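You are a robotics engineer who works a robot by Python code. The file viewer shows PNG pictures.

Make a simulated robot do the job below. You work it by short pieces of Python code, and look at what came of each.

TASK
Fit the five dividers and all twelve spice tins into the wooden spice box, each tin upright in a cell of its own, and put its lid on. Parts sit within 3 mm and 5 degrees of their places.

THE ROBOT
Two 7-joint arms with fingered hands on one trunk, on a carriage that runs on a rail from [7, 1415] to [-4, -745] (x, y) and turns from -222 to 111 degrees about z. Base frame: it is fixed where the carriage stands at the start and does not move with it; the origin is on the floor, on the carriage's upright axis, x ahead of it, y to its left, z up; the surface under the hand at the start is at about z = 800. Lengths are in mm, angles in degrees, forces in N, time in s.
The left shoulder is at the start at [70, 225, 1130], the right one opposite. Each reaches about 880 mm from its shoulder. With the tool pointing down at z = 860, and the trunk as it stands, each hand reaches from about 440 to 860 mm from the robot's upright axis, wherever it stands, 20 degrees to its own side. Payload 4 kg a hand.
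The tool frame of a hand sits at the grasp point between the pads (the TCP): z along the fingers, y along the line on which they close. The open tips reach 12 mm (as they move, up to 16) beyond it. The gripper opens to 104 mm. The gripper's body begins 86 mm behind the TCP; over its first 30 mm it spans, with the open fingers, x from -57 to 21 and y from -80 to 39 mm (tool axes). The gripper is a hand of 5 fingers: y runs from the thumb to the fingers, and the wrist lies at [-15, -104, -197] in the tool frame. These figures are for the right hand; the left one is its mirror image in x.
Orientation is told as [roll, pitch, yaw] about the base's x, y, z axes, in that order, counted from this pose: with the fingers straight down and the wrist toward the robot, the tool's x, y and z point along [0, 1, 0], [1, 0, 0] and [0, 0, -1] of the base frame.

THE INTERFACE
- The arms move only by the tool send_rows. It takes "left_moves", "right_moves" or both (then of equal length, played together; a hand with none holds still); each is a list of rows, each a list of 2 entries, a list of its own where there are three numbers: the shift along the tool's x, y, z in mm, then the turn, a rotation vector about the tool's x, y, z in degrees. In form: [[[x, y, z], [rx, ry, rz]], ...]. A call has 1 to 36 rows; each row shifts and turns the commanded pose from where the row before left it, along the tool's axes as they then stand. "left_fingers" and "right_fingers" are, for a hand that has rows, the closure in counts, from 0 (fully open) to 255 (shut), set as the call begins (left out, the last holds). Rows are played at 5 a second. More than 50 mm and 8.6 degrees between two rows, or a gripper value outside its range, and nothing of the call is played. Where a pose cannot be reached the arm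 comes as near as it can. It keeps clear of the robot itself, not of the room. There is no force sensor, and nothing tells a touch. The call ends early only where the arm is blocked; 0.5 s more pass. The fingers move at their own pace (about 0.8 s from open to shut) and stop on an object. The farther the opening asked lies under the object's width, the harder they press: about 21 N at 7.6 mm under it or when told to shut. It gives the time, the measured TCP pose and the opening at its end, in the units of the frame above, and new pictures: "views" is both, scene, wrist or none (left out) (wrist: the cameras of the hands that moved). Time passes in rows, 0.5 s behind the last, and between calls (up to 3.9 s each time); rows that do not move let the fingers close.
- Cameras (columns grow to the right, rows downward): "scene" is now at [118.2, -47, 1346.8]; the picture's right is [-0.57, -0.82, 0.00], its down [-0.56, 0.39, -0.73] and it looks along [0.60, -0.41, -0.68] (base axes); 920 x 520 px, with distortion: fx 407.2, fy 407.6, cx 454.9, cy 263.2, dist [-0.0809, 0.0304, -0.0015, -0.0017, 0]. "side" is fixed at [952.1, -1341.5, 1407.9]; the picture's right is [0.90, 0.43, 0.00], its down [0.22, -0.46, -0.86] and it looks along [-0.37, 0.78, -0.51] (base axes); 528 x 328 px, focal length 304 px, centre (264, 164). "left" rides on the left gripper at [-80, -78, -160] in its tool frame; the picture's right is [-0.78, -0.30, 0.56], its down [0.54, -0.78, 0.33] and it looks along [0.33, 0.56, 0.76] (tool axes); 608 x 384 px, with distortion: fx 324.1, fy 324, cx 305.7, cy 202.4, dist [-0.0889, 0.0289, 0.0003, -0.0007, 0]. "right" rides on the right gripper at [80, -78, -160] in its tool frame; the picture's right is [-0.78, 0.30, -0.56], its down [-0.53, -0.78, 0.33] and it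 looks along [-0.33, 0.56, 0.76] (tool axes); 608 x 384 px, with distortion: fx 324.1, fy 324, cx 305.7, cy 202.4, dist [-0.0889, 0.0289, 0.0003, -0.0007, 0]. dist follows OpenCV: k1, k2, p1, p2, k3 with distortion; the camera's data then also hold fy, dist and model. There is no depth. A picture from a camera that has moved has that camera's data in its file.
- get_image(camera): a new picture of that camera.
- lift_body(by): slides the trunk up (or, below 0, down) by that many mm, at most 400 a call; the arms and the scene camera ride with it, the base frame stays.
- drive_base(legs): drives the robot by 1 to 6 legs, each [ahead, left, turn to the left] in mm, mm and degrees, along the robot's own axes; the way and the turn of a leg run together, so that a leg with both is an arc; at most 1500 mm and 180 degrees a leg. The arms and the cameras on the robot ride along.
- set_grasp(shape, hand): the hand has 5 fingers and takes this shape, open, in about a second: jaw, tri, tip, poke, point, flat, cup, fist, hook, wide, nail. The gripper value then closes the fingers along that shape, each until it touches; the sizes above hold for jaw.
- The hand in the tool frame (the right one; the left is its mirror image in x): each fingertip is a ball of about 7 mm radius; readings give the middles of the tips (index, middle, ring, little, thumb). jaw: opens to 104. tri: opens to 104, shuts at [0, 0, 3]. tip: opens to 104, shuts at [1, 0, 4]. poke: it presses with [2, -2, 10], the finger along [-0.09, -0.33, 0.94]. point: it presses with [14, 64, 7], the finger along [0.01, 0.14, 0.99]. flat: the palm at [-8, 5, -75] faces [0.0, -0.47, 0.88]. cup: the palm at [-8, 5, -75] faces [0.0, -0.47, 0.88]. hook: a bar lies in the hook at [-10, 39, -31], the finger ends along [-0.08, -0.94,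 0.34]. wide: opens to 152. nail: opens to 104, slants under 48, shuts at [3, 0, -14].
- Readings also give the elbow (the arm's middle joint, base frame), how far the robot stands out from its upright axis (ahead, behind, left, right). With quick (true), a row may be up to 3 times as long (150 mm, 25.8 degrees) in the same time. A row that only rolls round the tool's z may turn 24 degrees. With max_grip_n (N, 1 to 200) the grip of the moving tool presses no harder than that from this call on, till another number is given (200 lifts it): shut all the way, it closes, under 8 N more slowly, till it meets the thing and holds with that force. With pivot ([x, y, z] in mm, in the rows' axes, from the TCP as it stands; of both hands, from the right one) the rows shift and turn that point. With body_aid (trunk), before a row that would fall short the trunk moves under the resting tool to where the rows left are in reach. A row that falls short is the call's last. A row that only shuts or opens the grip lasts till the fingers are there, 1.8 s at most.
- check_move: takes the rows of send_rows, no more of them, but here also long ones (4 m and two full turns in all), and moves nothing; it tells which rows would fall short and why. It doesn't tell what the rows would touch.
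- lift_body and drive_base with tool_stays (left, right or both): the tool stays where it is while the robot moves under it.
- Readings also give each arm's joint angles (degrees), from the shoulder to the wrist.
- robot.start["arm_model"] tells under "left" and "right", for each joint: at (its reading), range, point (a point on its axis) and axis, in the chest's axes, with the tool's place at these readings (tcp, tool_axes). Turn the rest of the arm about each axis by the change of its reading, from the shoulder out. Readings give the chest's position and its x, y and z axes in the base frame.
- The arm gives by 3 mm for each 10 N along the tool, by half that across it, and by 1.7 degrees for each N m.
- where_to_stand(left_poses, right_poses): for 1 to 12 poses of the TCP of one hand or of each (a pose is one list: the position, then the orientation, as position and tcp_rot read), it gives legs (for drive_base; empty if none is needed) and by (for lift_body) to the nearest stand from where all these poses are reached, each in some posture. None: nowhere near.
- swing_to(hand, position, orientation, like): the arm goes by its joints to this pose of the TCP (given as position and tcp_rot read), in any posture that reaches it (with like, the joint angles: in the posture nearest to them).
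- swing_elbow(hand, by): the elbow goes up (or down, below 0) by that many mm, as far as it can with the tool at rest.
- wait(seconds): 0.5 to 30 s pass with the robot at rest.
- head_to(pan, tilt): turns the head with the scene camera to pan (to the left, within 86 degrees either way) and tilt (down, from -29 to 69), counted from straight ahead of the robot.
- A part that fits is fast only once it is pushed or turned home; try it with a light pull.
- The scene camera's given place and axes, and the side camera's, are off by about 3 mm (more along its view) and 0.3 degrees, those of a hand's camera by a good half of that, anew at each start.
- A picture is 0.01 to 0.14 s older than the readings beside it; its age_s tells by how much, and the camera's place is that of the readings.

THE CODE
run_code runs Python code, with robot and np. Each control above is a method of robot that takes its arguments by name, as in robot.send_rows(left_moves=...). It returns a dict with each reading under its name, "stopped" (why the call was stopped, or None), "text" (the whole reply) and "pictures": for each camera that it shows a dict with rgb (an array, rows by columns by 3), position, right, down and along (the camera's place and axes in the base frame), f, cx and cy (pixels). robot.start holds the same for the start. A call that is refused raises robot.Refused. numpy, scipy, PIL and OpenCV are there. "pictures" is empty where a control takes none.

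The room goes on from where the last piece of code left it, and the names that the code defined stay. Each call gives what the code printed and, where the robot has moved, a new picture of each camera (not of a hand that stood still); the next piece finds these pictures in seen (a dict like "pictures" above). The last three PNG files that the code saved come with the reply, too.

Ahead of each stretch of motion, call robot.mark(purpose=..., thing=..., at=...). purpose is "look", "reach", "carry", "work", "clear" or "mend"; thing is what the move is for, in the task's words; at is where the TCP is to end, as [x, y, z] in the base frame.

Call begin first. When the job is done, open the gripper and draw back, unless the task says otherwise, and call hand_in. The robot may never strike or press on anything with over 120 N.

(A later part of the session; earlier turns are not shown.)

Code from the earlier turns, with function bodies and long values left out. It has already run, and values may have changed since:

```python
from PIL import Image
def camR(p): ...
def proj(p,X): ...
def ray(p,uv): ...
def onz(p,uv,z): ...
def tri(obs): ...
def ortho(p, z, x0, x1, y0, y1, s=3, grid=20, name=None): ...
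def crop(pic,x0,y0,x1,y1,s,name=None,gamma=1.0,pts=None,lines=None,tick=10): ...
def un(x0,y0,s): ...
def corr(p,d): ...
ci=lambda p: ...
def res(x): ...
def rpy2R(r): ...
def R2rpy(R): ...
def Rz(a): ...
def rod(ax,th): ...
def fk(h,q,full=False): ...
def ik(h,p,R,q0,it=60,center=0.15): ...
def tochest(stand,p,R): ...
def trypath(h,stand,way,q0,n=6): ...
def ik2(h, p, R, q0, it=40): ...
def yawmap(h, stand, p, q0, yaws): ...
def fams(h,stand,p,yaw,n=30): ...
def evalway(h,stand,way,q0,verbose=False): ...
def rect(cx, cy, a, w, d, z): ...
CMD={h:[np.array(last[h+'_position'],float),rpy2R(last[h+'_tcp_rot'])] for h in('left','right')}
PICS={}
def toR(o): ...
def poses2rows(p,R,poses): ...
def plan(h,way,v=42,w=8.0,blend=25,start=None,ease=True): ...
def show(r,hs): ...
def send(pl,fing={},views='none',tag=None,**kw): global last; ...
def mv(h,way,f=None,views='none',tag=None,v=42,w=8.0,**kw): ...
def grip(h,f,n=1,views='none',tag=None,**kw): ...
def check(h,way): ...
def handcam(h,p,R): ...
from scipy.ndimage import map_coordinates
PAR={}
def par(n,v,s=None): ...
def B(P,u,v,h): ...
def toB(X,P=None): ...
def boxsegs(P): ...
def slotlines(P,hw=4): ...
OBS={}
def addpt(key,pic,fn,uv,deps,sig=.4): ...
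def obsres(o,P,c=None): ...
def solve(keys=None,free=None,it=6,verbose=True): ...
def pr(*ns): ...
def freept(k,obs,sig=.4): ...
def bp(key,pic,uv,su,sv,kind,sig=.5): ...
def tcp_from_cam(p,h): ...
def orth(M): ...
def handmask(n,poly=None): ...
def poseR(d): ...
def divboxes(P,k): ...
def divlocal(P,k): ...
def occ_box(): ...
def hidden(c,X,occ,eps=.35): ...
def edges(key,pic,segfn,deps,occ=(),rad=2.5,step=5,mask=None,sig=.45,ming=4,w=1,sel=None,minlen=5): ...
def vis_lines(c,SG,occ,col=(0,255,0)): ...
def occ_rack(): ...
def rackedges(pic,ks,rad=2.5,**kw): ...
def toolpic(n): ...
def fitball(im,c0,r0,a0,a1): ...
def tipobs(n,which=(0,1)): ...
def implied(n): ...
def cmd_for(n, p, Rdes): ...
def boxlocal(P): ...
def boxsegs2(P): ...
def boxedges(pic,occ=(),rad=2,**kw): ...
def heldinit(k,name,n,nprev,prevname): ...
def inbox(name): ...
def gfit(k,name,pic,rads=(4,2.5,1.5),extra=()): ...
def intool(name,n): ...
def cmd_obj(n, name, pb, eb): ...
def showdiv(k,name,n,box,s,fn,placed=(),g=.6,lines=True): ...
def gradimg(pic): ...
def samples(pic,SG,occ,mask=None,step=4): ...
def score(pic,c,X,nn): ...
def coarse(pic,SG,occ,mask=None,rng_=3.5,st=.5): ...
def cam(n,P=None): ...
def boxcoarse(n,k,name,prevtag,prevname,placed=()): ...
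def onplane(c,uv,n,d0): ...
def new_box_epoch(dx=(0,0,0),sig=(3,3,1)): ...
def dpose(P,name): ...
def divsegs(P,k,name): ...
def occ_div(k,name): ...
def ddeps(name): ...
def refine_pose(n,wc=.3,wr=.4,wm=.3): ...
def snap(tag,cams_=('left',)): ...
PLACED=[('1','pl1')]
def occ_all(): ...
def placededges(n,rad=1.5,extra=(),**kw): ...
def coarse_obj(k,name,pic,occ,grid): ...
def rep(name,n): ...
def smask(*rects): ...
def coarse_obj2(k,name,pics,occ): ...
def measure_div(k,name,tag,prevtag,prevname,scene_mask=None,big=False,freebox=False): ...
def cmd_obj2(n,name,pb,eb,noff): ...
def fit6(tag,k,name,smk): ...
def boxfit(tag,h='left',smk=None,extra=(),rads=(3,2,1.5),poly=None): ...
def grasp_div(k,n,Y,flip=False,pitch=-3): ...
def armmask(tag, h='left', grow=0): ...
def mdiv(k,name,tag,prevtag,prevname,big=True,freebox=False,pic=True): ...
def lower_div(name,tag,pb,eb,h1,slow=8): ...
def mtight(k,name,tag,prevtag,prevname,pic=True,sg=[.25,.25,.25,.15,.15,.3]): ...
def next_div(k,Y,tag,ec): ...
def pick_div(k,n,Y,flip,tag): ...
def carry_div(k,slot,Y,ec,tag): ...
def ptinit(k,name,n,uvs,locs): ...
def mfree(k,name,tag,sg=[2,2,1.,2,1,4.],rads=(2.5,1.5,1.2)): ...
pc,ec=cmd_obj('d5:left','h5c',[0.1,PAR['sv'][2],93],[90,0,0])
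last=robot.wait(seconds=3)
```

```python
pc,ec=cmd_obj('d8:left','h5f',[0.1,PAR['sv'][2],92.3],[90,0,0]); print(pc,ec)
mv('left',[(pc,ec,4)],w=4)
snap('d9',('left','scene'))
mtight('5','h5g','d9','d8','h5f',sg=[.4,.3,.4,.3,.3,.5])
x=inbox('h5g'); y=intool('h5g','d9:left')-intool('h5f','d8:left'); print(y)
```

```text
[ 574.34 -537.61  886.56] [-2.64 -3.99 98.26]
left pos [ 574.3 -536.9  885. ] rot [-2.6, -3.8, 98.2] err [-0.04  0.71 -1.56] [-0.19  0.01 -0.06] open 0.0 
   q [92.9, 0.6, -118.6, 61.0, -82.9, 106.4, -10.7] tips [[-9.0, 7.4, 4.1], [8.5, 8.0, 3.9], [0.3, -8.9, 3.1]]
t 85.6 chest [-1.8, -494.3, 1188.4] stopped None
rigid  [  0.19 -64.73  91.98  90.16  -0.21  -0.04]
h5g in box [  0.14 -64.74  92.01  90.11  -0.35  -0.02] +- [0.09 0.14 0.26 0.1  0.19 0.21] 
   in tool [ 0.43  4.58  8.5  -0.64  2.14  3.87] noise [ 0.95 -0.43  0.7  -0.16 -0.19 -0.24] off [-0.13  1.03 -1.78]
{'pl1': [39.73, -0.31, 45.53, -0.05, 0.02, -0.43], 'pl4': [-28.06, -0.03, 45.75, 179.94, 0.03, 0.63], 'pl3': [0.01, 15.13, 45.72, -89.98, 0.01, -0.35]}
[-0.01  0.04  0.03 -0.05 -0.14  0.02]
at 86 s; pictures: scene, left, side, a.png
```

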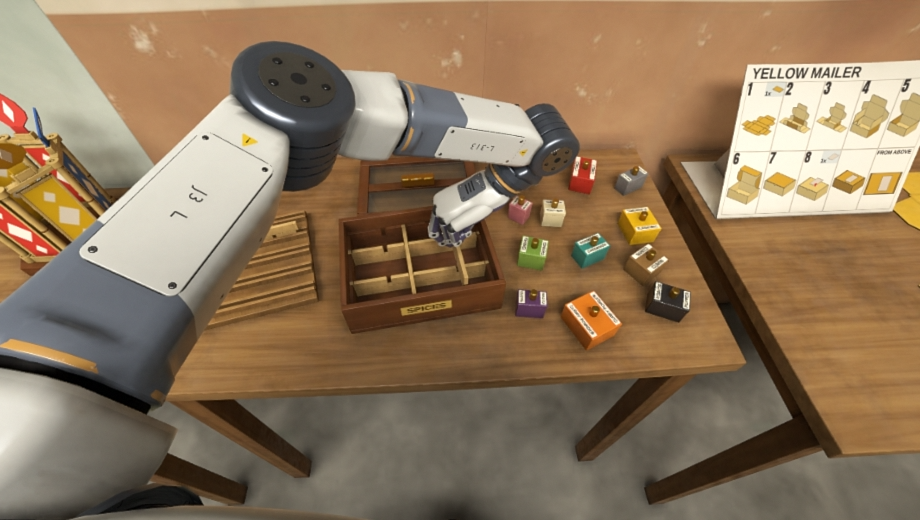

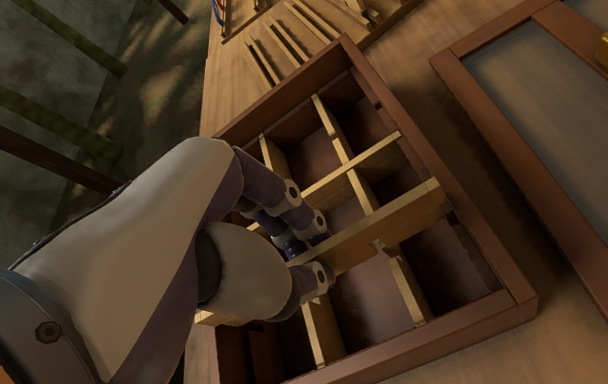

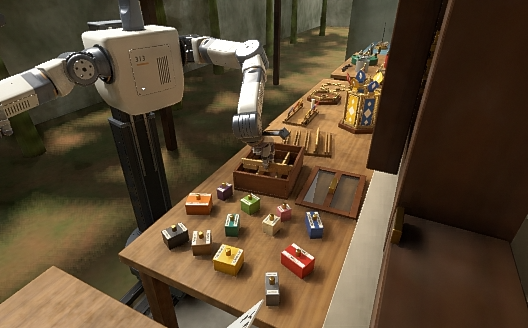

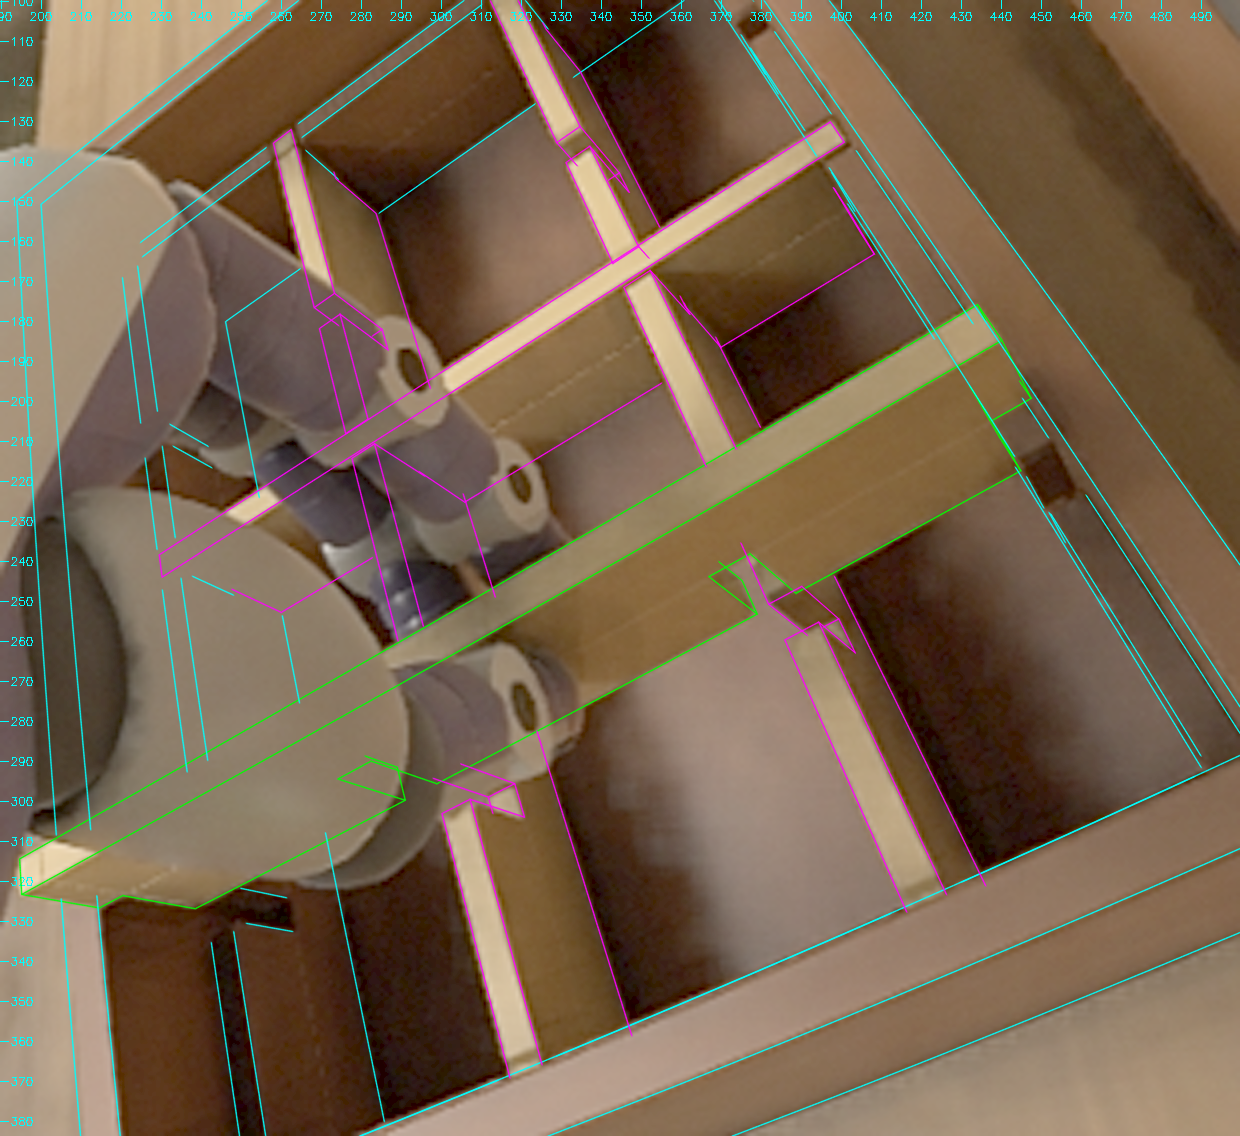

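```python
def insert_short(k,slot,yaw,name,tag,newtag):
    v=PAR['sv'][slot]
    pc,ec=cmd_obj(tag+':left',name,[0.1,v,66],[yaw,0,0]); p0=CMD['left'][0]
    mv('left',[([pc[0],pc[1],p0[2]-.7],ec,2.5),(pc,ec,8)],w=1.5)
    t1=newtag+'1'; snap(t1,('left','scene')); mtight(k,name+'1',t1,tag,name,pic=False,sg=[.3,.3,.3,.2,.2,.4])
    x=inbox(name+'1'); y=intool(name+'1',t1+':left')-intool(name,tag+':left')
    showdiv(k,name+'1',t1+':left',(190,100,500,384),4,'a.png',PLACED,g=.5)
    assert np.abs(y).max()<.7 and abs(x[0])<1 and abs(x[1]-v)<1.3 and abs(x[2]-66)<1.6,(x,y)
    pc,ec=cmd_obj(t1+':left',name+'1',[0.1,v,59.5],[yaw,0,0]); p0=CMD['left'][0]
    mv('left',[([pc[0],pc[1],p0[2]-1],ec,1.5),(pc,ec,4)],w=1.5)
    t2=newtag+'2'; snap(t2,('left','scene')); mtight(k,name+'2',t2,t1,name+'1',pic=False,sg=[.3,.3,.3,.2,.2,.4])
    showdiv(k,name+'2',t2+':left',(190,100,500,384),4,'a.png',PLACED,g=.5)
    x=inbox(name+'2'); sh=imshift(t1+':left',t2+':left',name+'1',k); print('shift px',sh)
    assert x[2]<60.7 and np.abs(sh).max()<1.3,(x,sh)
    p0=CMD['left'][0].copy(); mv('left',[(p0+[0,0,-(59.2-44.2)],ec,6)])
    t3=newtag+'3'; snap(t3,('left','scene')); mtight(k,name+'3',t3,t2,name+'2',pic=False,sg=[.4,.4,.6,.2,.3,.5])
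    showdiv(k,name+'3',t3+':left',(190,100,500,384),4,'a.png',PLACED,g=.5)
    print('shift px',imshift(t2+':left',t3+':left',name+'2',k))
    return ec
def imshift(n1,n2,name,k):
    # shift across the divider's bright top band at a few places: tells whether it moved in the grip
    c=cam(n1); d=PAR[name]; out=[]
    for Y in(-70,-50,-25):
        sg=1 if abs(intool(name,n1)[3])<90 else -1
        X=d[:3]+poseR(d)@[0,Y*sg,0]; q=proj(c,[X,X+poseR(d)@[0,1,0]]); tg=(q[1]-q[0])/np.linalg.norm(q[1]-q[0]); nn=np.array([-tg[1],tg[0]]); nn*=np.sign(nn[1])
        ds=np.arange(-2,14,.25); Q=q[0]+ds[:,None,None]*nn+np.arange(-3,4)[None,:,None]*tg; pos=[]
        for n in(n1,n2):
            pf=map_coordinates(PICS[n]['rgb'][...,1].astype(float),[Q[...,1],Q[...,0]],order=1).mean(1); pos.append(ds[2:-2][np.argmax(pf[:-4]-pf[4:])])
        out.append(pos[1]-pos[0])
    return np.array(out)
ec=insert_short('5',2,90,'h5g','d9','dA')
```

```text
left pos [ 575.4 -537.6  860.9] rot [-2.2, -3.9, 97.9] err [1.14 0.11 0.38] [-0.08  0.08 -0.22] open 0.0 
   q [90.2, -0.4, -119.6, 58.6, -84.1, 104.7, -11.6] tips [[-9.0, 7.4, 4.1], [8.5, 8.0, 3.9], [0.3, -8.9, 3.1]]
t 87.0 chest [-1.8, -494.2, 1188.4] stopped None
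rigid  [ -0.26 -63.98  66.4   89.4    0.11  -0.02]
h5g1 in box [ -0.23 -64.12  66.47  89.45   0.1   -0.18] +- [0.09 0.13 0.21 0.09 0.14 0.21] 
   in tool [ 0.3   4.54  8.58 -0.59  2.13  3.71] noise [-0.17 -0.27  1.92 -0.04 -0.06  0.13] off [-0.61  1.75 -1.39]
{'pl1': [39.7, -0.38, 45.45, -0.05, 0.02, -0.33], 'pl4': [-28.03, -0.04, 45.75, 179.92, 0.03, 0.5], 'pl3': [0.39, 15.15, 45.84, -89.99, 0.02, -0.44]}
left pos [ 574.3 -538.1  853.1] rot [-2.3, -3.9, 98.4] err [-0.39  0.24 -0.45] [ 0.09  0.1  -0.28] open 0.0 
   q [89.2, -1.1, -119.8, 56.9, -84.3, 104.5, -11.8] tips [[-9.0, 7.4, 4.1], [8.5, 8.0, 3.9], [0.3, -8.9, 3.1]]
t 88.0 chest [-2.0, -493.9, 1188.4] stopped None
rigid  [  0.31 -65.74  60.2   90.03   0.06  -0.19]
h5g2 in box [  0.27 -65.86  60.28  89.93   0.3   -0.56] +- [0.1  0.13 0.25 0.1  0.16 0.22] 
   in tool [ 0.19  4.58  8.67 -0.7   2.36  3.35] noise [ 0.02 -0.33  0.31 -0.04 -0.08  0.05] off [-0.28  0.89 -0.7 ]
{'pl1': [39.71, -0.42, 45.43, -0.03, 0.03, -0.42], 'pl4': [-28.08, -0.2, 45.73, 179.92, 0.05, 0.56], 'pl3': [0.41, 14.87, 45.84, -89.99, 0.02, -0.24]}
shift px [0.75 0.5  0.  ]
left pos [ 575.3 -537.9  838.8] rot [-2.3, -3.9, 98.4] err [0.61 0.44 0.25] [ 0.09  0.1  -0.28] open 0.7 
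   q [87.6, -1.6, -120.4, 55.5, -84.9, 103.4, -12.1] tips [[-7.2, 6.0, 4.2], [8.5, 8.0, 3.9], [-0.3, -8.1, 3.5]]
t 89.1 chest [-2.3, -493.9, 1188.4] stopped None
rigid  [  0.16 -65.81  45.42  89.86   0.33  -0.56]
h5g3 in box [  0.26 -65.5   45.49  89.81   0.26  -0.55] +- [0.14 0.19 0.37 0.12 0.22 0.29] 
   in tool [ 0.5   4.47  8.72 -0.74  2.29  3.36] noise [ 0.14 -0.14  0.8  -0.02 -0.11  0.13] off [-0.4   0.92 -0.56]
{'pl1': [39.69, -0.26, 45.43, -0.0, 0.01, -0.4], 'pl4': [-28.04, -0.2, 45.75, 179.93, 0.05, 0.47], 'pl3': [0.48, 14.83, 45.82, -89.99, 0.04, -0.39]}
shift px [-2.5 -2.  -1.5]
at 89 s; pictures: scene, left, side, a.png
```

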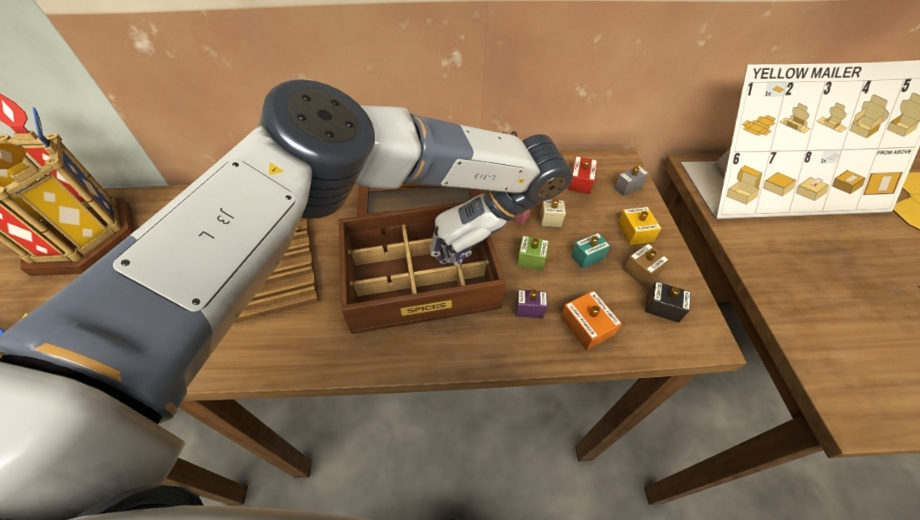

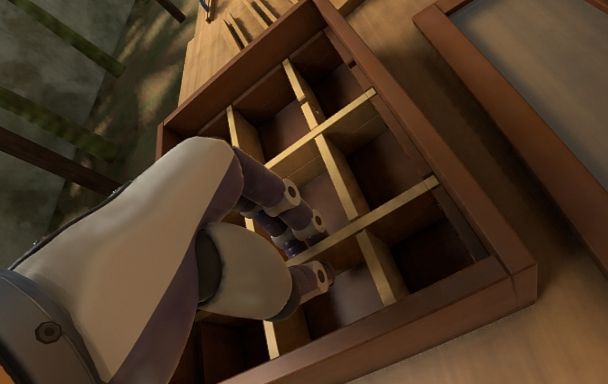

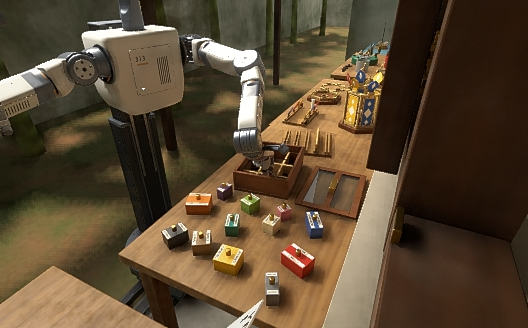

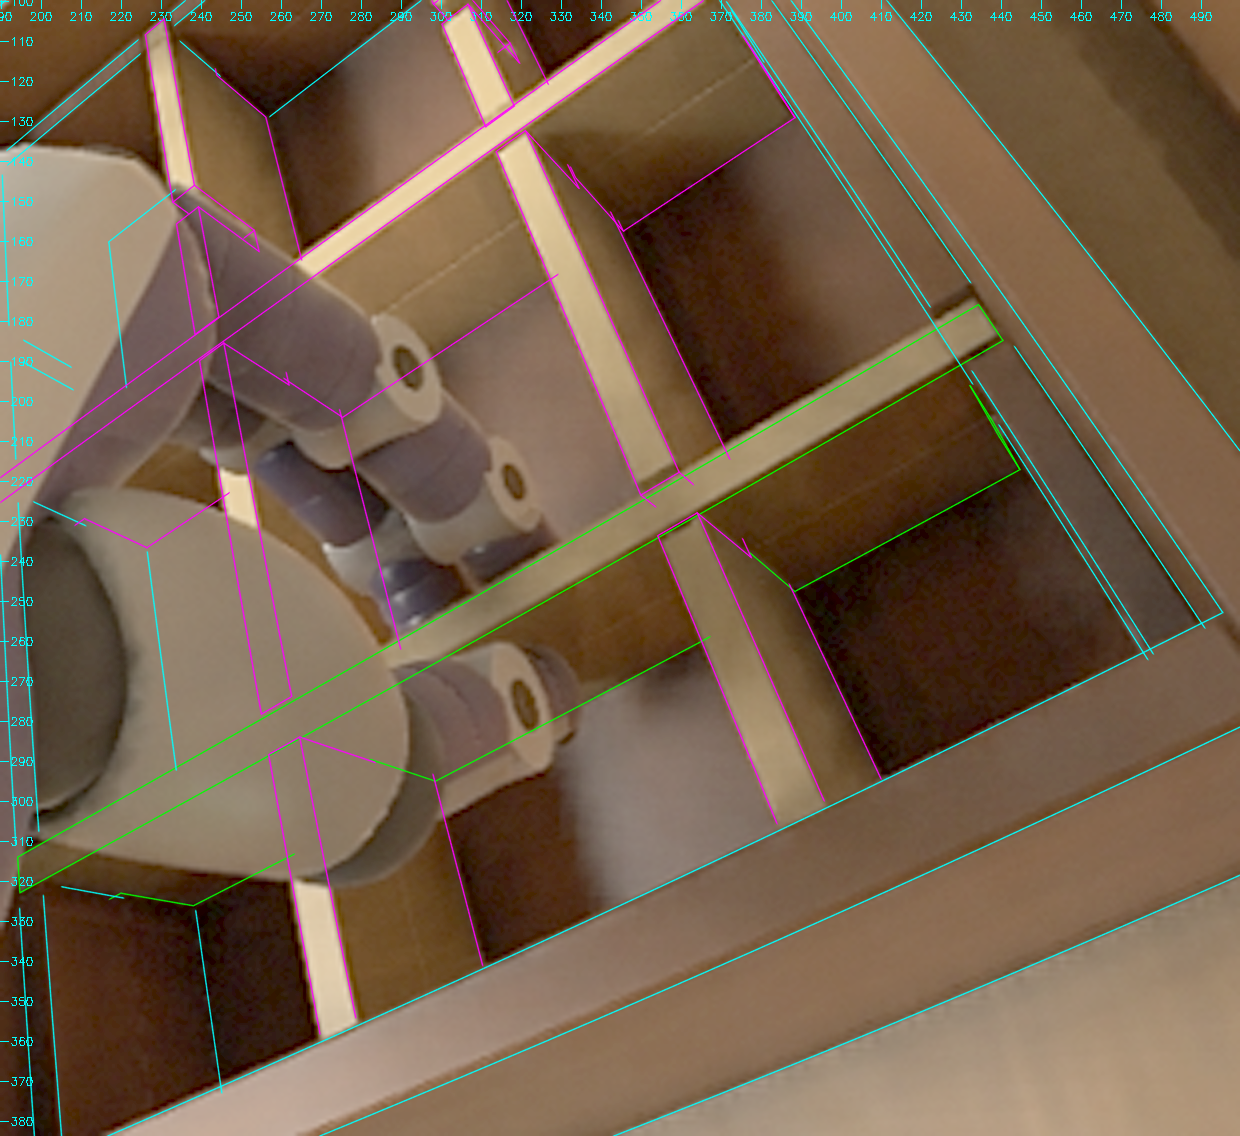

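```python
par('pl5',[0.2,PAR['sv'][2]-.3,45.7,90,0,0],[.5,.5,.7,.1,.1,.5]); PLACED.append(('5','pl5')); INRACK=['2']
next_div('2',-3,'e1',ec)
```

```text
left pos [ 574.1 -537.4  838.4] rot [-2.3, -3.9, 98.4] err [-0.59  0.94 -0.15] [ 0.09  0.1  -0.28] open 11.3 
   q [87.6, -1.6, -120.4, 55.5, -85.0, 103.4, -12.1] tips [[-8.3, 13.2, 4.6], [8.1, 14.4, 4.2], [0.5, -15.5, 4.0]]
t 90.5 chest [-1.8, -494.3, 1188.4] stopped None
left pos [ 642.9 -165.6  873.5] rot [0.0, -2.8, 15.2] err [ 1.1   0.35 -2.5 ] [-0.05  0.19 -0.11] open 11.3 
   q [99.0, 74.5, -122.9, 102.7, -137.1, 50.7, -98.9] tips [[-8.3, 13.2, 4.6], [8.1, 14.4, 4.2], [0.5, -15.5, 4.0]]
t 94.4 chest [-1.7, -494.8, 1193.0] stopped None
n_e1:left [-0.09  0.09 -0.34 -0.01 -0.01  0.01] +- [0.34 0.27 0.45 0.07 0.07 0.07]
at 94 s; pictures: scene, left, side, b.png
```

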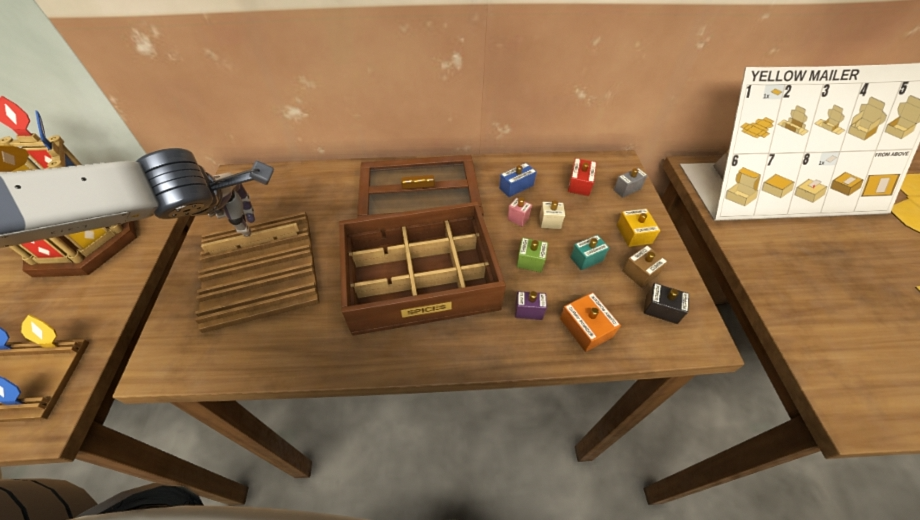

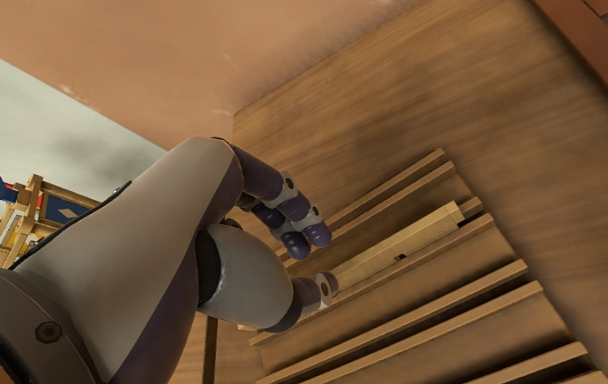

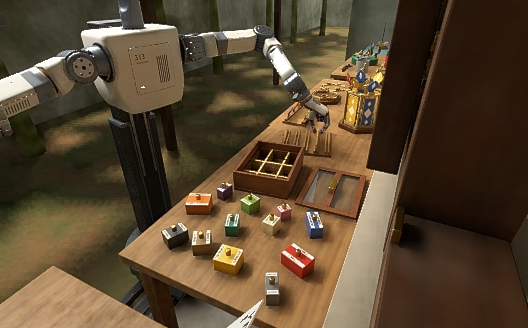

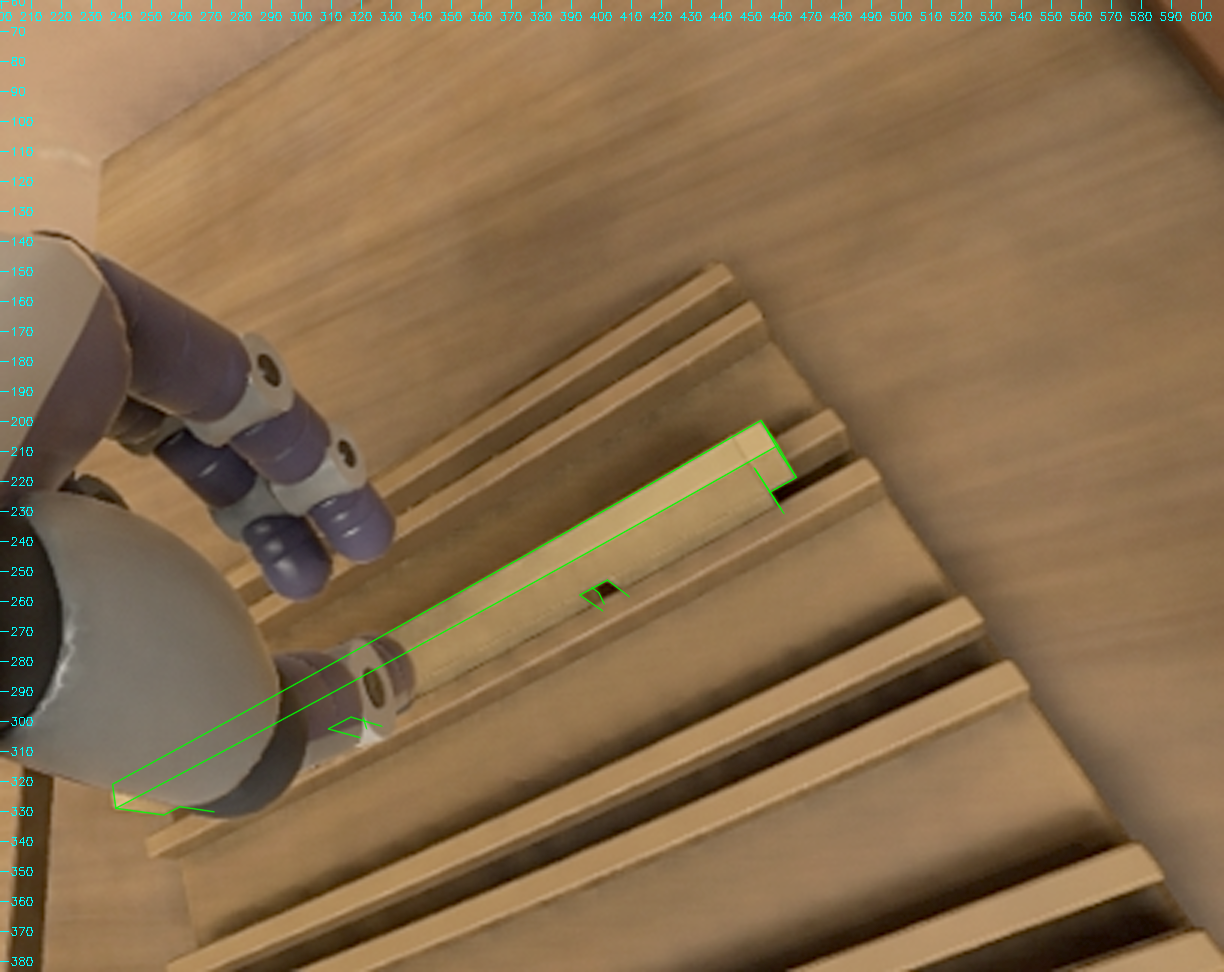

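```python
def pick_div(k,n,Y,flip,tag):
    pc,ec=grasp_div(k,n,Y,flip); pc=pc+Rz(14.4)@[-.5,0,0]; print(pc,ec)
    mv('left',[([pc[0],pc[1],866],ec,10),(pc,ec,14)])
    grip('left',255,n=1,max_grip_n=10)
    snap(tag,('left',)); n2=tag+':left'
    par('g'+k,np.r_[PAR['r'+k][:5],0],[3,3,.15,2,.05,4])
    gfit(k,'g'+k,n2,extra=occ_rack()); OBS.pop(('g'+k,n2)); print(intool('g'+k,n2)); return pc,ec
pc,ec=pick_div('2','e1:left',-3,False,'e2')
carry_div('2',0,-3,ec,'e3')
mdiv('2','h2','e3','e2','g2',freebox=True); pr('box')
```

```text
[ 640.87 -166.56  842.53] [-0.09 -3.15 15.35]
left pos [ 641.4 -166.2  841.8] rot [0.0, -2.9, 15.2] err [ 0.53  0.36 -0.73] [ 0.02  0.27 -0.15] open 11.3 
   q [94.2, 72.6, -123.4, 100.8, -141.6, 47.9, -93.6] tips [[-8.3, 13.2, 4.6], [8.1, 14.4, 4.2], [0.5, -15.5, 4.0]]
t 95.8 chest [-1.7, -494.9, 1193.0] stopped None
left pos [ 641.3 -166.   841.5] rot [-0.1, -2.7, 15.3] err [ 0.43  0.56 -1.03] [-0.13  0.43 -0.05] open 0.0 
   q [94.2, 72.6, -123.4, 100.8, -141.6, 47.9, -93.6] tips [[-8.9, 9.5, 4.5], [9.1, 8.7, 3.3], [0.1, -7.7, 3.3]]
t 96.8 chest [-1.5, -494.8, 1193.0] stopped None
[ 1.1   3.17  7.32 -0.48 -0.06  2.85]
every row is in reach
left pos [ 554.8 -420.8  889.6] rot [0.0, -3.3, 97.8] err [-0.63  0.31  0.04] [-0.2  -0.03 -0.07] open 0.2 
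   q [95.9, 21.2, -118.2, 84.9, -86.9, 104.7, -7.9] tips [[-8.5, 8.0, 4.8], [8.6, 9.5, 4.3], [0.1, -7.7, 3.3]]
t 100.6 chest [-1.0, -495.0, 1190.2] stopped None
coarse [ 4.84 -0.5  -0.5   1.  ] 4.41
obj [(np.float64(-8.85), array([-0.2,  0.5,  0.8,  0.3, -1.1,  1.2])), (np.float64(-8.85), array([-0.3,  0.7,  0.5,  0.4, -1. ,  1.2])), (np.float64(-8.85), array([-0.3,  0.7,  0.5,  0.4, -1. ,  1.2]))]
h2 in box [-1.06 54.88 95.69 89.78 -0.95  1.22] +- [0.11 0.28 0.44 0.18 0.31 0.29] 
   in tool [ 1.85  3.21  7.85 -0.12 -1.06  4.49] noise [-0.32 -0.34  0.86 -0.01  0.01  0.02] off [-0.31  1.09 -0.77]
{'pl1': [39.67, -0.22, 45.65, -0.0, -0.01, -0.4], 'pl4': [-28.05, -0.12, 45.77, 179.99, 0.02, 0.65], 'pl3': [0.35, 14.65, 45.54, -90.06, 0.01, 0.43], 'pl5': [0.21, -65.22, 45.74, 90.0, -0.0, -0.02]}
box [ 560.32 -473.28    7.88] +- [0.01 0.01 0.01]
at 101 s; pictures: scene, left, side, a.png, b.png
```

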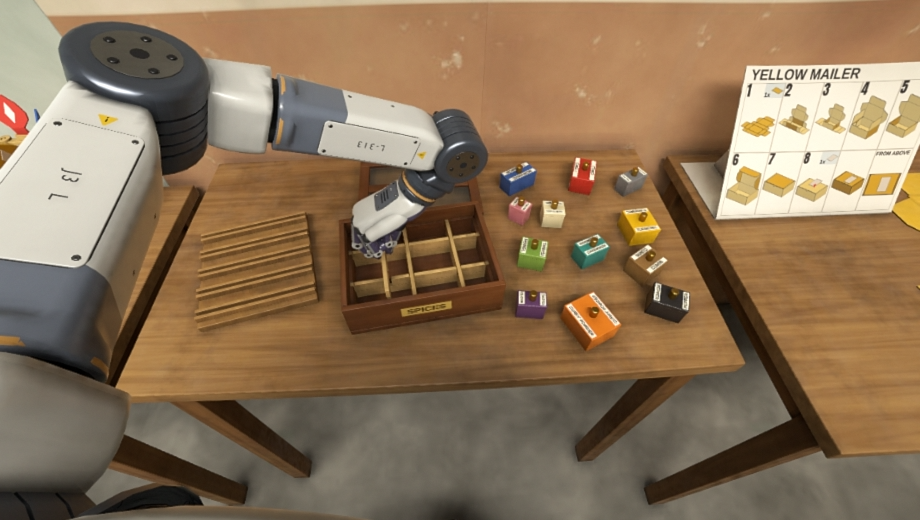

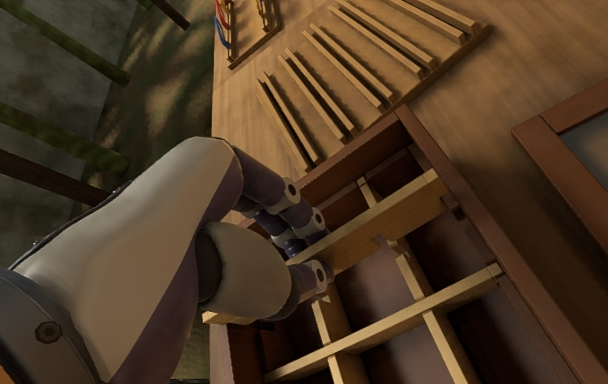

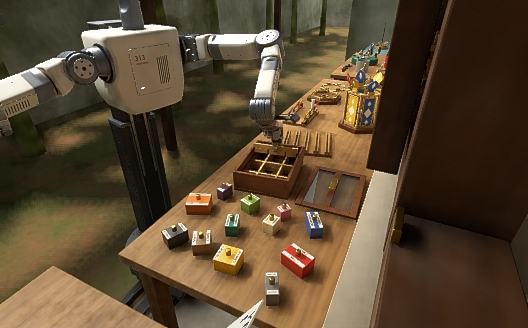

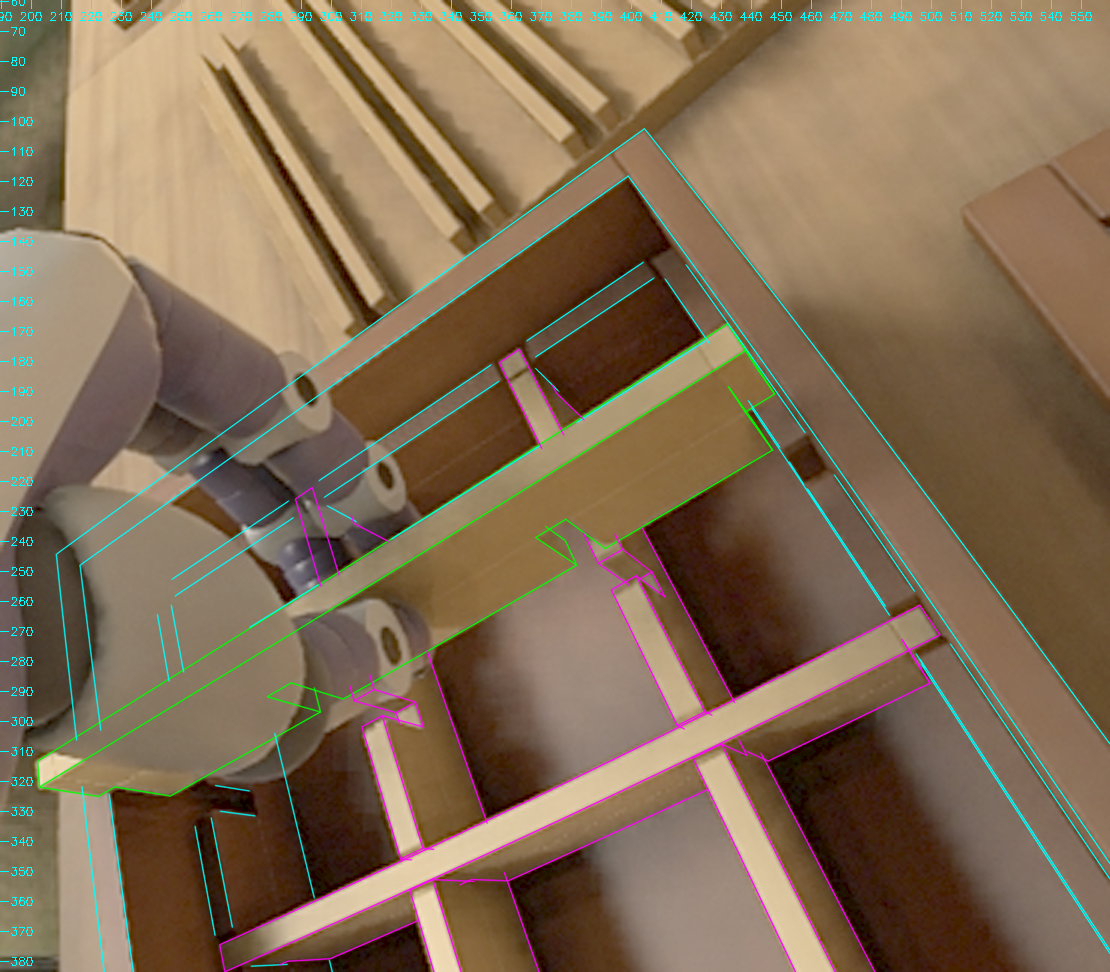

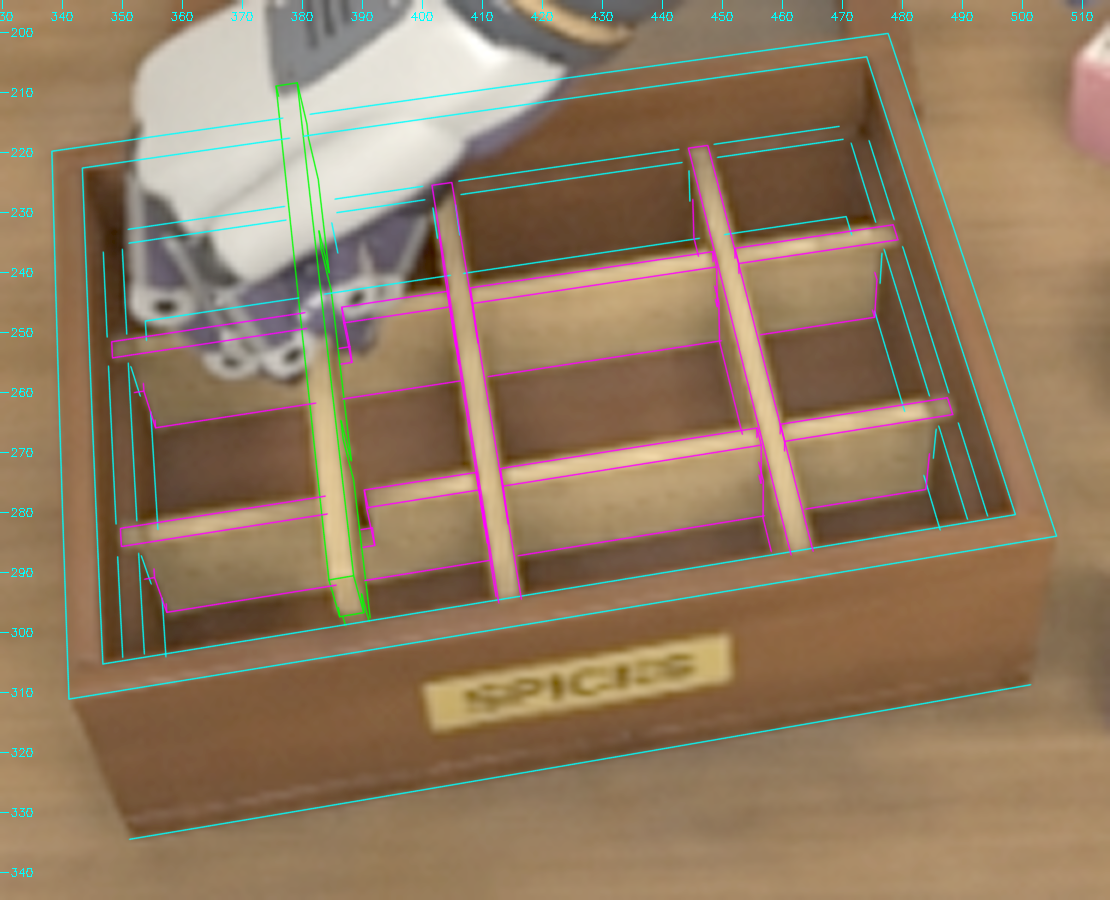

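```python
def insert_short(k,slot,yaw,name,tag,newtag):
    v=PAR['sv'][slot]-.15
    pc,ec=cmd_obj(tag+':left',name,[0.2,v,66],[yaw,0,0]); p0=CMD['left'][0]
    mv('left',[([pc[0],pc[1],p0[2]-1.5],ec,1.7),(pc,ec,8)],w=1.0)
    t1=newtag+'1'; snap(t1,('left','scene')); mtight(k,name+'1',t1,tag,name,pic=False,sg=[.3,.3,.3,.2,.2,.4])
    x=inbox(name+'1'); y=intool(name+'1',t1+':left')-intool(name,tag+':left'); sh=imshift(tag+':left',t1+':left',name,k); print('shift px',sh)
    showdiv(k,name+'1',t1+':left',(190,100,500,384),4,'a.png',PLACED,g=.5)
    assert np.abs(y).max()<.7 and abs(x[0])<1 and abs(x[1]-v)<1.3 and abs(x[2]-66)<1.6 and np.abs(sh).max()<1.1,(x,y)
    pc,ec=cmd_obj(t1+':left',name+'1',[.2+.25*(x[0]-.2),v+.25*(x[1]-v),59.5],[yaw+.25*(x[3]-yaw),0,0]); p0=CMD['left'][0]
    mv('left',[([pc[0],pc[1],p0[2]-1],ec,1.5),(pc,ec,4)],w=1.5)
    t2=newtag+'2'; snap(t2,('left','scene')); mtight(k,name+'2',t2,t1,name+'1',pic=False,sg=[.3,.3,.3,.2,.2,.4])
    showdiv(k,name+'2',t2+':left',(190,100,500,384),4,'a.png',PLACED,g=.5)
    x=inbox(name+'2'); sh=imshift(t1+':left',t2+':left',name+'1',k); print('shift px',sh)
    assert x[2]<60.7 and np.abs(sh).max()<1.3,(x,sh)
    p0=CMD['left'][0].copy(); mv('left',[(p0+[0,0,-(59.2-44.2)],ec,6)])
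    t3=newtag+'3'; snap(t3,('left','scene')); mtight(k,name+'3',t3,t2,name+'2',pic=False,sg=[.4,.4,.6,.2,.3,.5])
    showdiv(k,name+'3',t3+':left',(190,100,500,384),4,'a.png',PLACED,g=.5)
    print('shift px',imshift(t2+':left',t3+':left',name+'2',k))
    return ec
ec=insert_short('2',0,90,'h2','e3','eA')
```

```text
left pos [ 557.2 -421.5  859.9] rot [0.9, -4.8, 97.9] err [0.39 1.37 0.11] [ 0.09 -0.04 -0.14] open 0.1 
   q [92.4, 18.9, -119.3, 80.6, -88.0, 103.8, -8.9] tips [[-8.5, 8.0, 4.8], [8.5, 8.1, 5.1], [0.1, -7.7, 3.3]]
t 102.3 chest [-1.0, -495.1, 1190.2] stopped None
rigid  [ 0.24 52.65 66.74 89.93 -0.06 -0.29]
h21 in box [ 0.15 52.44 66.74 90.08 -0.01 -0.6 ] +- [0.08 0.15 0.21 0.11 0.15 0.22] 
   in tool [ 1.65  3.31  7.86  0.03 -1.01  4.18] noise [-0.46  0.1   0.22  0.02 -0.01  0.04] off [-0.25  1.03 -0.02]
{'pl1': [39.71, -0.27, 45.71, -0.0, 0.0, -0.4], 'pl4': [-28.09, -0.12, 45.81, 180.0, 0.01, 0.56], 'pl3': [0.26, 14.73, 45.37, -90.05, 0.02, 0.37], 'pl5': [0.21, -65.24, 45.75, 90.0, -0.0, -0.0]}
shift px [0.25 0.25 0.75]
left pos [ 556.9 -421.4  852.3] rot [1.1, -4.3, 97.9] err [ 0.08  1.32 -0.27] [ 0.16  0.16 -0.07] open 0.1 
   q [91.8, 19.0, -119.4, 80.3, -88.4, 102.9, -9.0] tips [[-8.5, 8.0, 4.8], [8.5, 8.1, 5.1], [0.1, -7.7, 3.3]]
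t 103.4 chest [-0.9, -495.0, 1190.2] stopped None
rigid  [ 0.4  52.38 59.4  90.08  0.08 -0.06]
h22 in box [ 0.5  51.99 59.29 90.02  0.09 -0.09] +- [0.09 0.14 0.23 0.11 0.15 0.26] 
   in tool [ 1.25  3.2   7.78 -0.03 -1.01  4.15] noise [-0.19  0.08 -0.17 -0.03  0.01 -0.03] off [-0.02  0.77 -0.13]
{'pl1': [39.68, -0.13, 45.72, -0.02, -0.01, -0.39], 'pl4': [-28.08, -0.15, 45.82, 180.0, 0.02, 0.61], 'pl3': [0.14, 14.62, 45.47, -90.07, -0.01, 0.59], 'pl5': [0.21, -65.2, 45.74, 90.0, -0.0, -0.01]}
shift px [3.   2.25 1.  ]
Traceback (most recent call last):
  File "code68", line 21, in <module>
    ec=insert_short('2',0,90,'h2','e3','eA')
  File "code68", line 15, in insert_short
    assert x[2]<60.7 and np.abs(sh).max()<1.3,(x,sh)
           ^^^^^^^^^^^^^^^^^^^^^^^^^^^^^^^^^^
AssertionError: (array([ 0.5 , 51.99, 59.29, 90.02,  0.09, -0.09]), array([3.  , 2.25, 1.  ]))
at 103 s; pictures: scene, left, side, a.png
```

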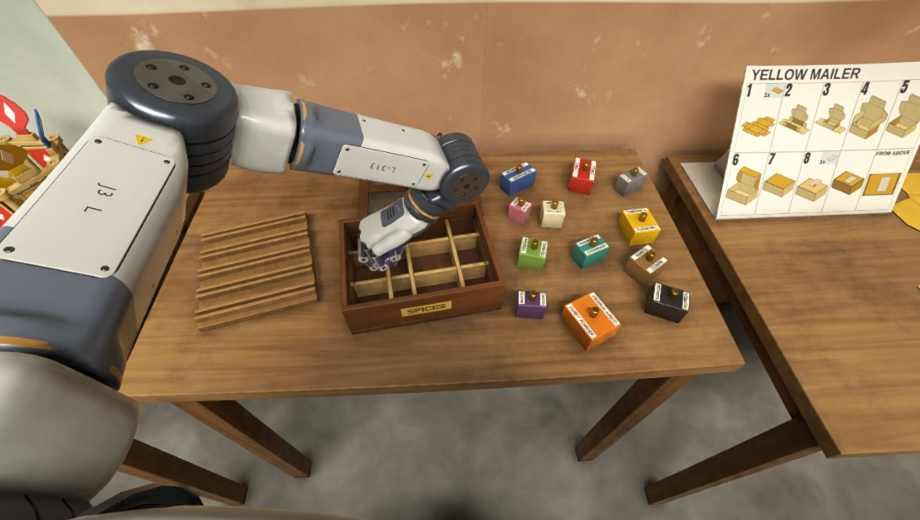

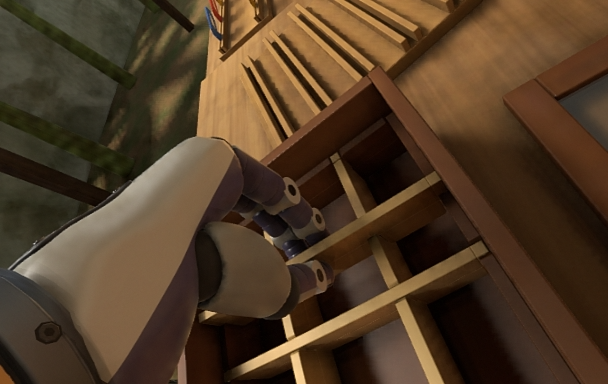

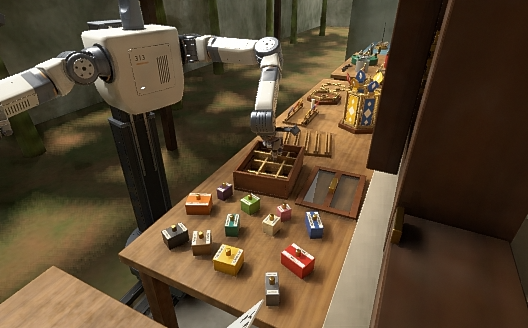

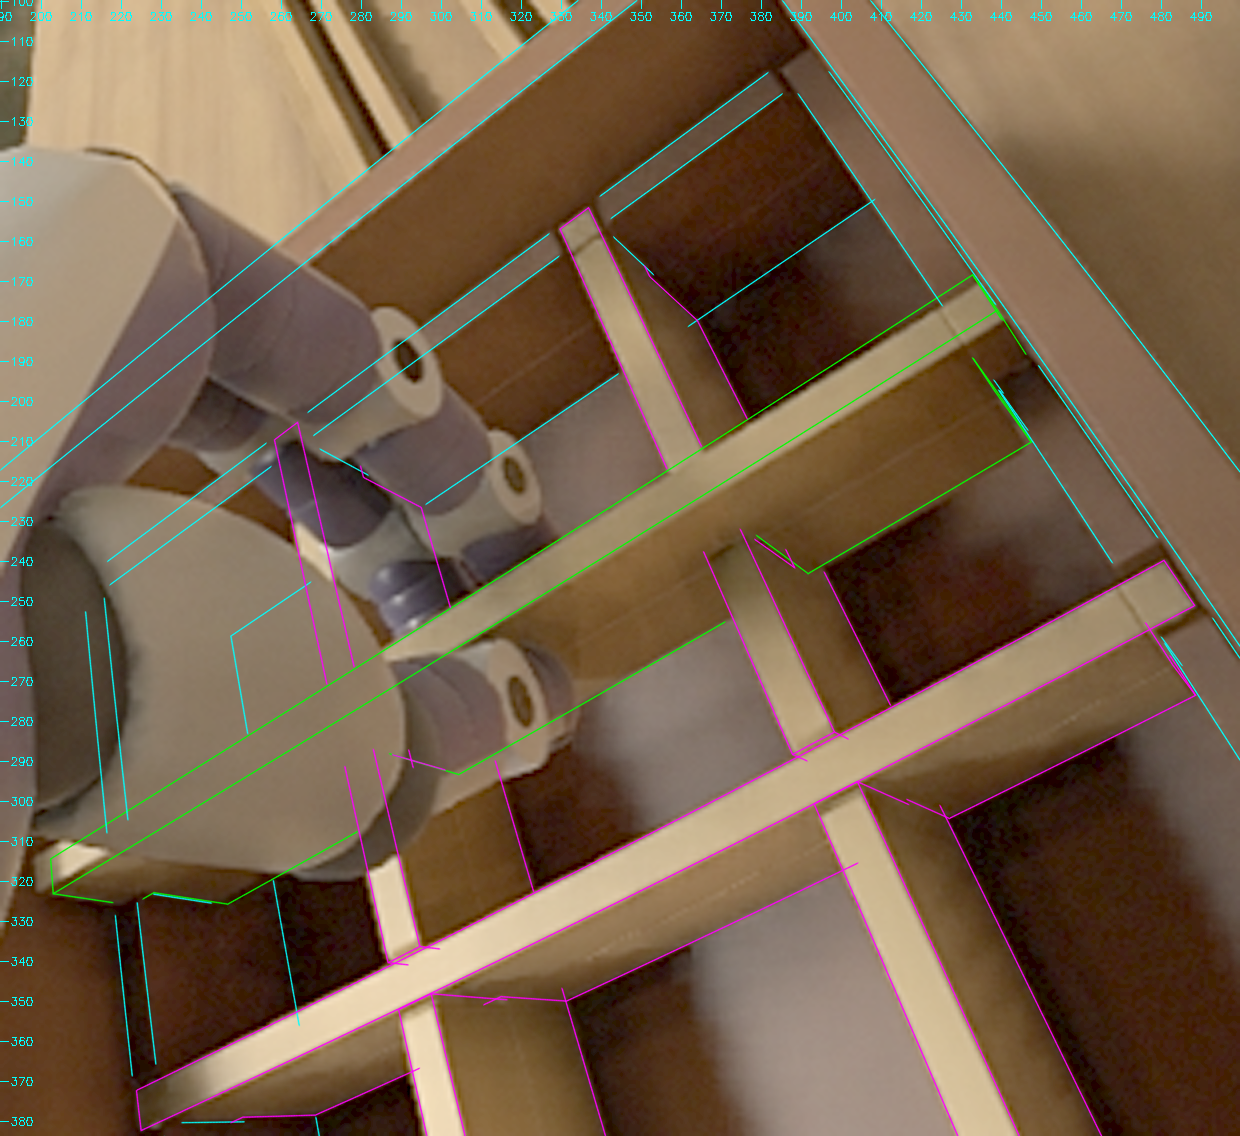

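```python
print(coarse_obj2('2','h22',[('eA2:left',None,1),('eA2:scene',armmask('eA2'),.7)],occ_all()))
mfree('2','h22','eA2',sg=[2,2,1.5,2,2,4.])
def ends(name,L_):
    x=inbox(name); R=poseR(x)
    for nm,q in dict(A_top=(0,-L_,0),A_tab=(0,-L_,-17.1),A_bot=(0,-L_+5.8,-35),B_top=(0,L_,0),B_tab=(0,L_,-17.1),B_bot=(0,L_-5.8,-35)).items(): print('   ',nm,x[:3]+R@q)
ends('h22',86)
showdiv('2','h22','eA2:left',(190,100,500,384),4,'a.png',PLACED,g=.5)
Image.fromarray(np.concatenate([np.concatenate([crop(cam(n),350,150,480,260,5,None,.5),crop(cam(n),190,280,320,390-6,5,None,.4)],0) for n in('eA1:left','eA2:left')],1)).save('b.png')
showdiv('2','h22','eA2:scene',(345,215,435,315),10,'c.png',PLACED)
```

```text
[(np.float64(-9.23), array([ 1.1, -0.2,  0.7, -0.2,  1.5, -0.9])), (np.float64(-9.23), array([ 1.1, -0.2,  0.7, -0.2,  1.5, -0.9])), (np.float64(-9.23), array([ 1.2, -0.1,  0.7, -0. ,  1.9, -0.9]))]
h22 in box [ 1.56 51.12 60.87 89.92  1.73 -0.82] +- [0.16 0.32 0.49 0.23 0.4  0.29] 
   in tool [ 0.49  2.18  9.45 -0.25  0.62  3.42] noise [-0.19  0.08 -0.17 -0.03  0.01 -0.03] off [-0.02  0.77 -0.13]
    A_top [87.52 51.01 58.28]
    A_tab [87.   51.25 41.19]
    A_bot [80.67 51.52 23.47]
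    B_top [-84.4   51.23  63.46]
    B_tab [-84.92  51.48  46.37]
    B_bot [-79.66  51.73  28.31]
at 103 s; pictures: a.png, b.png, c.png
```

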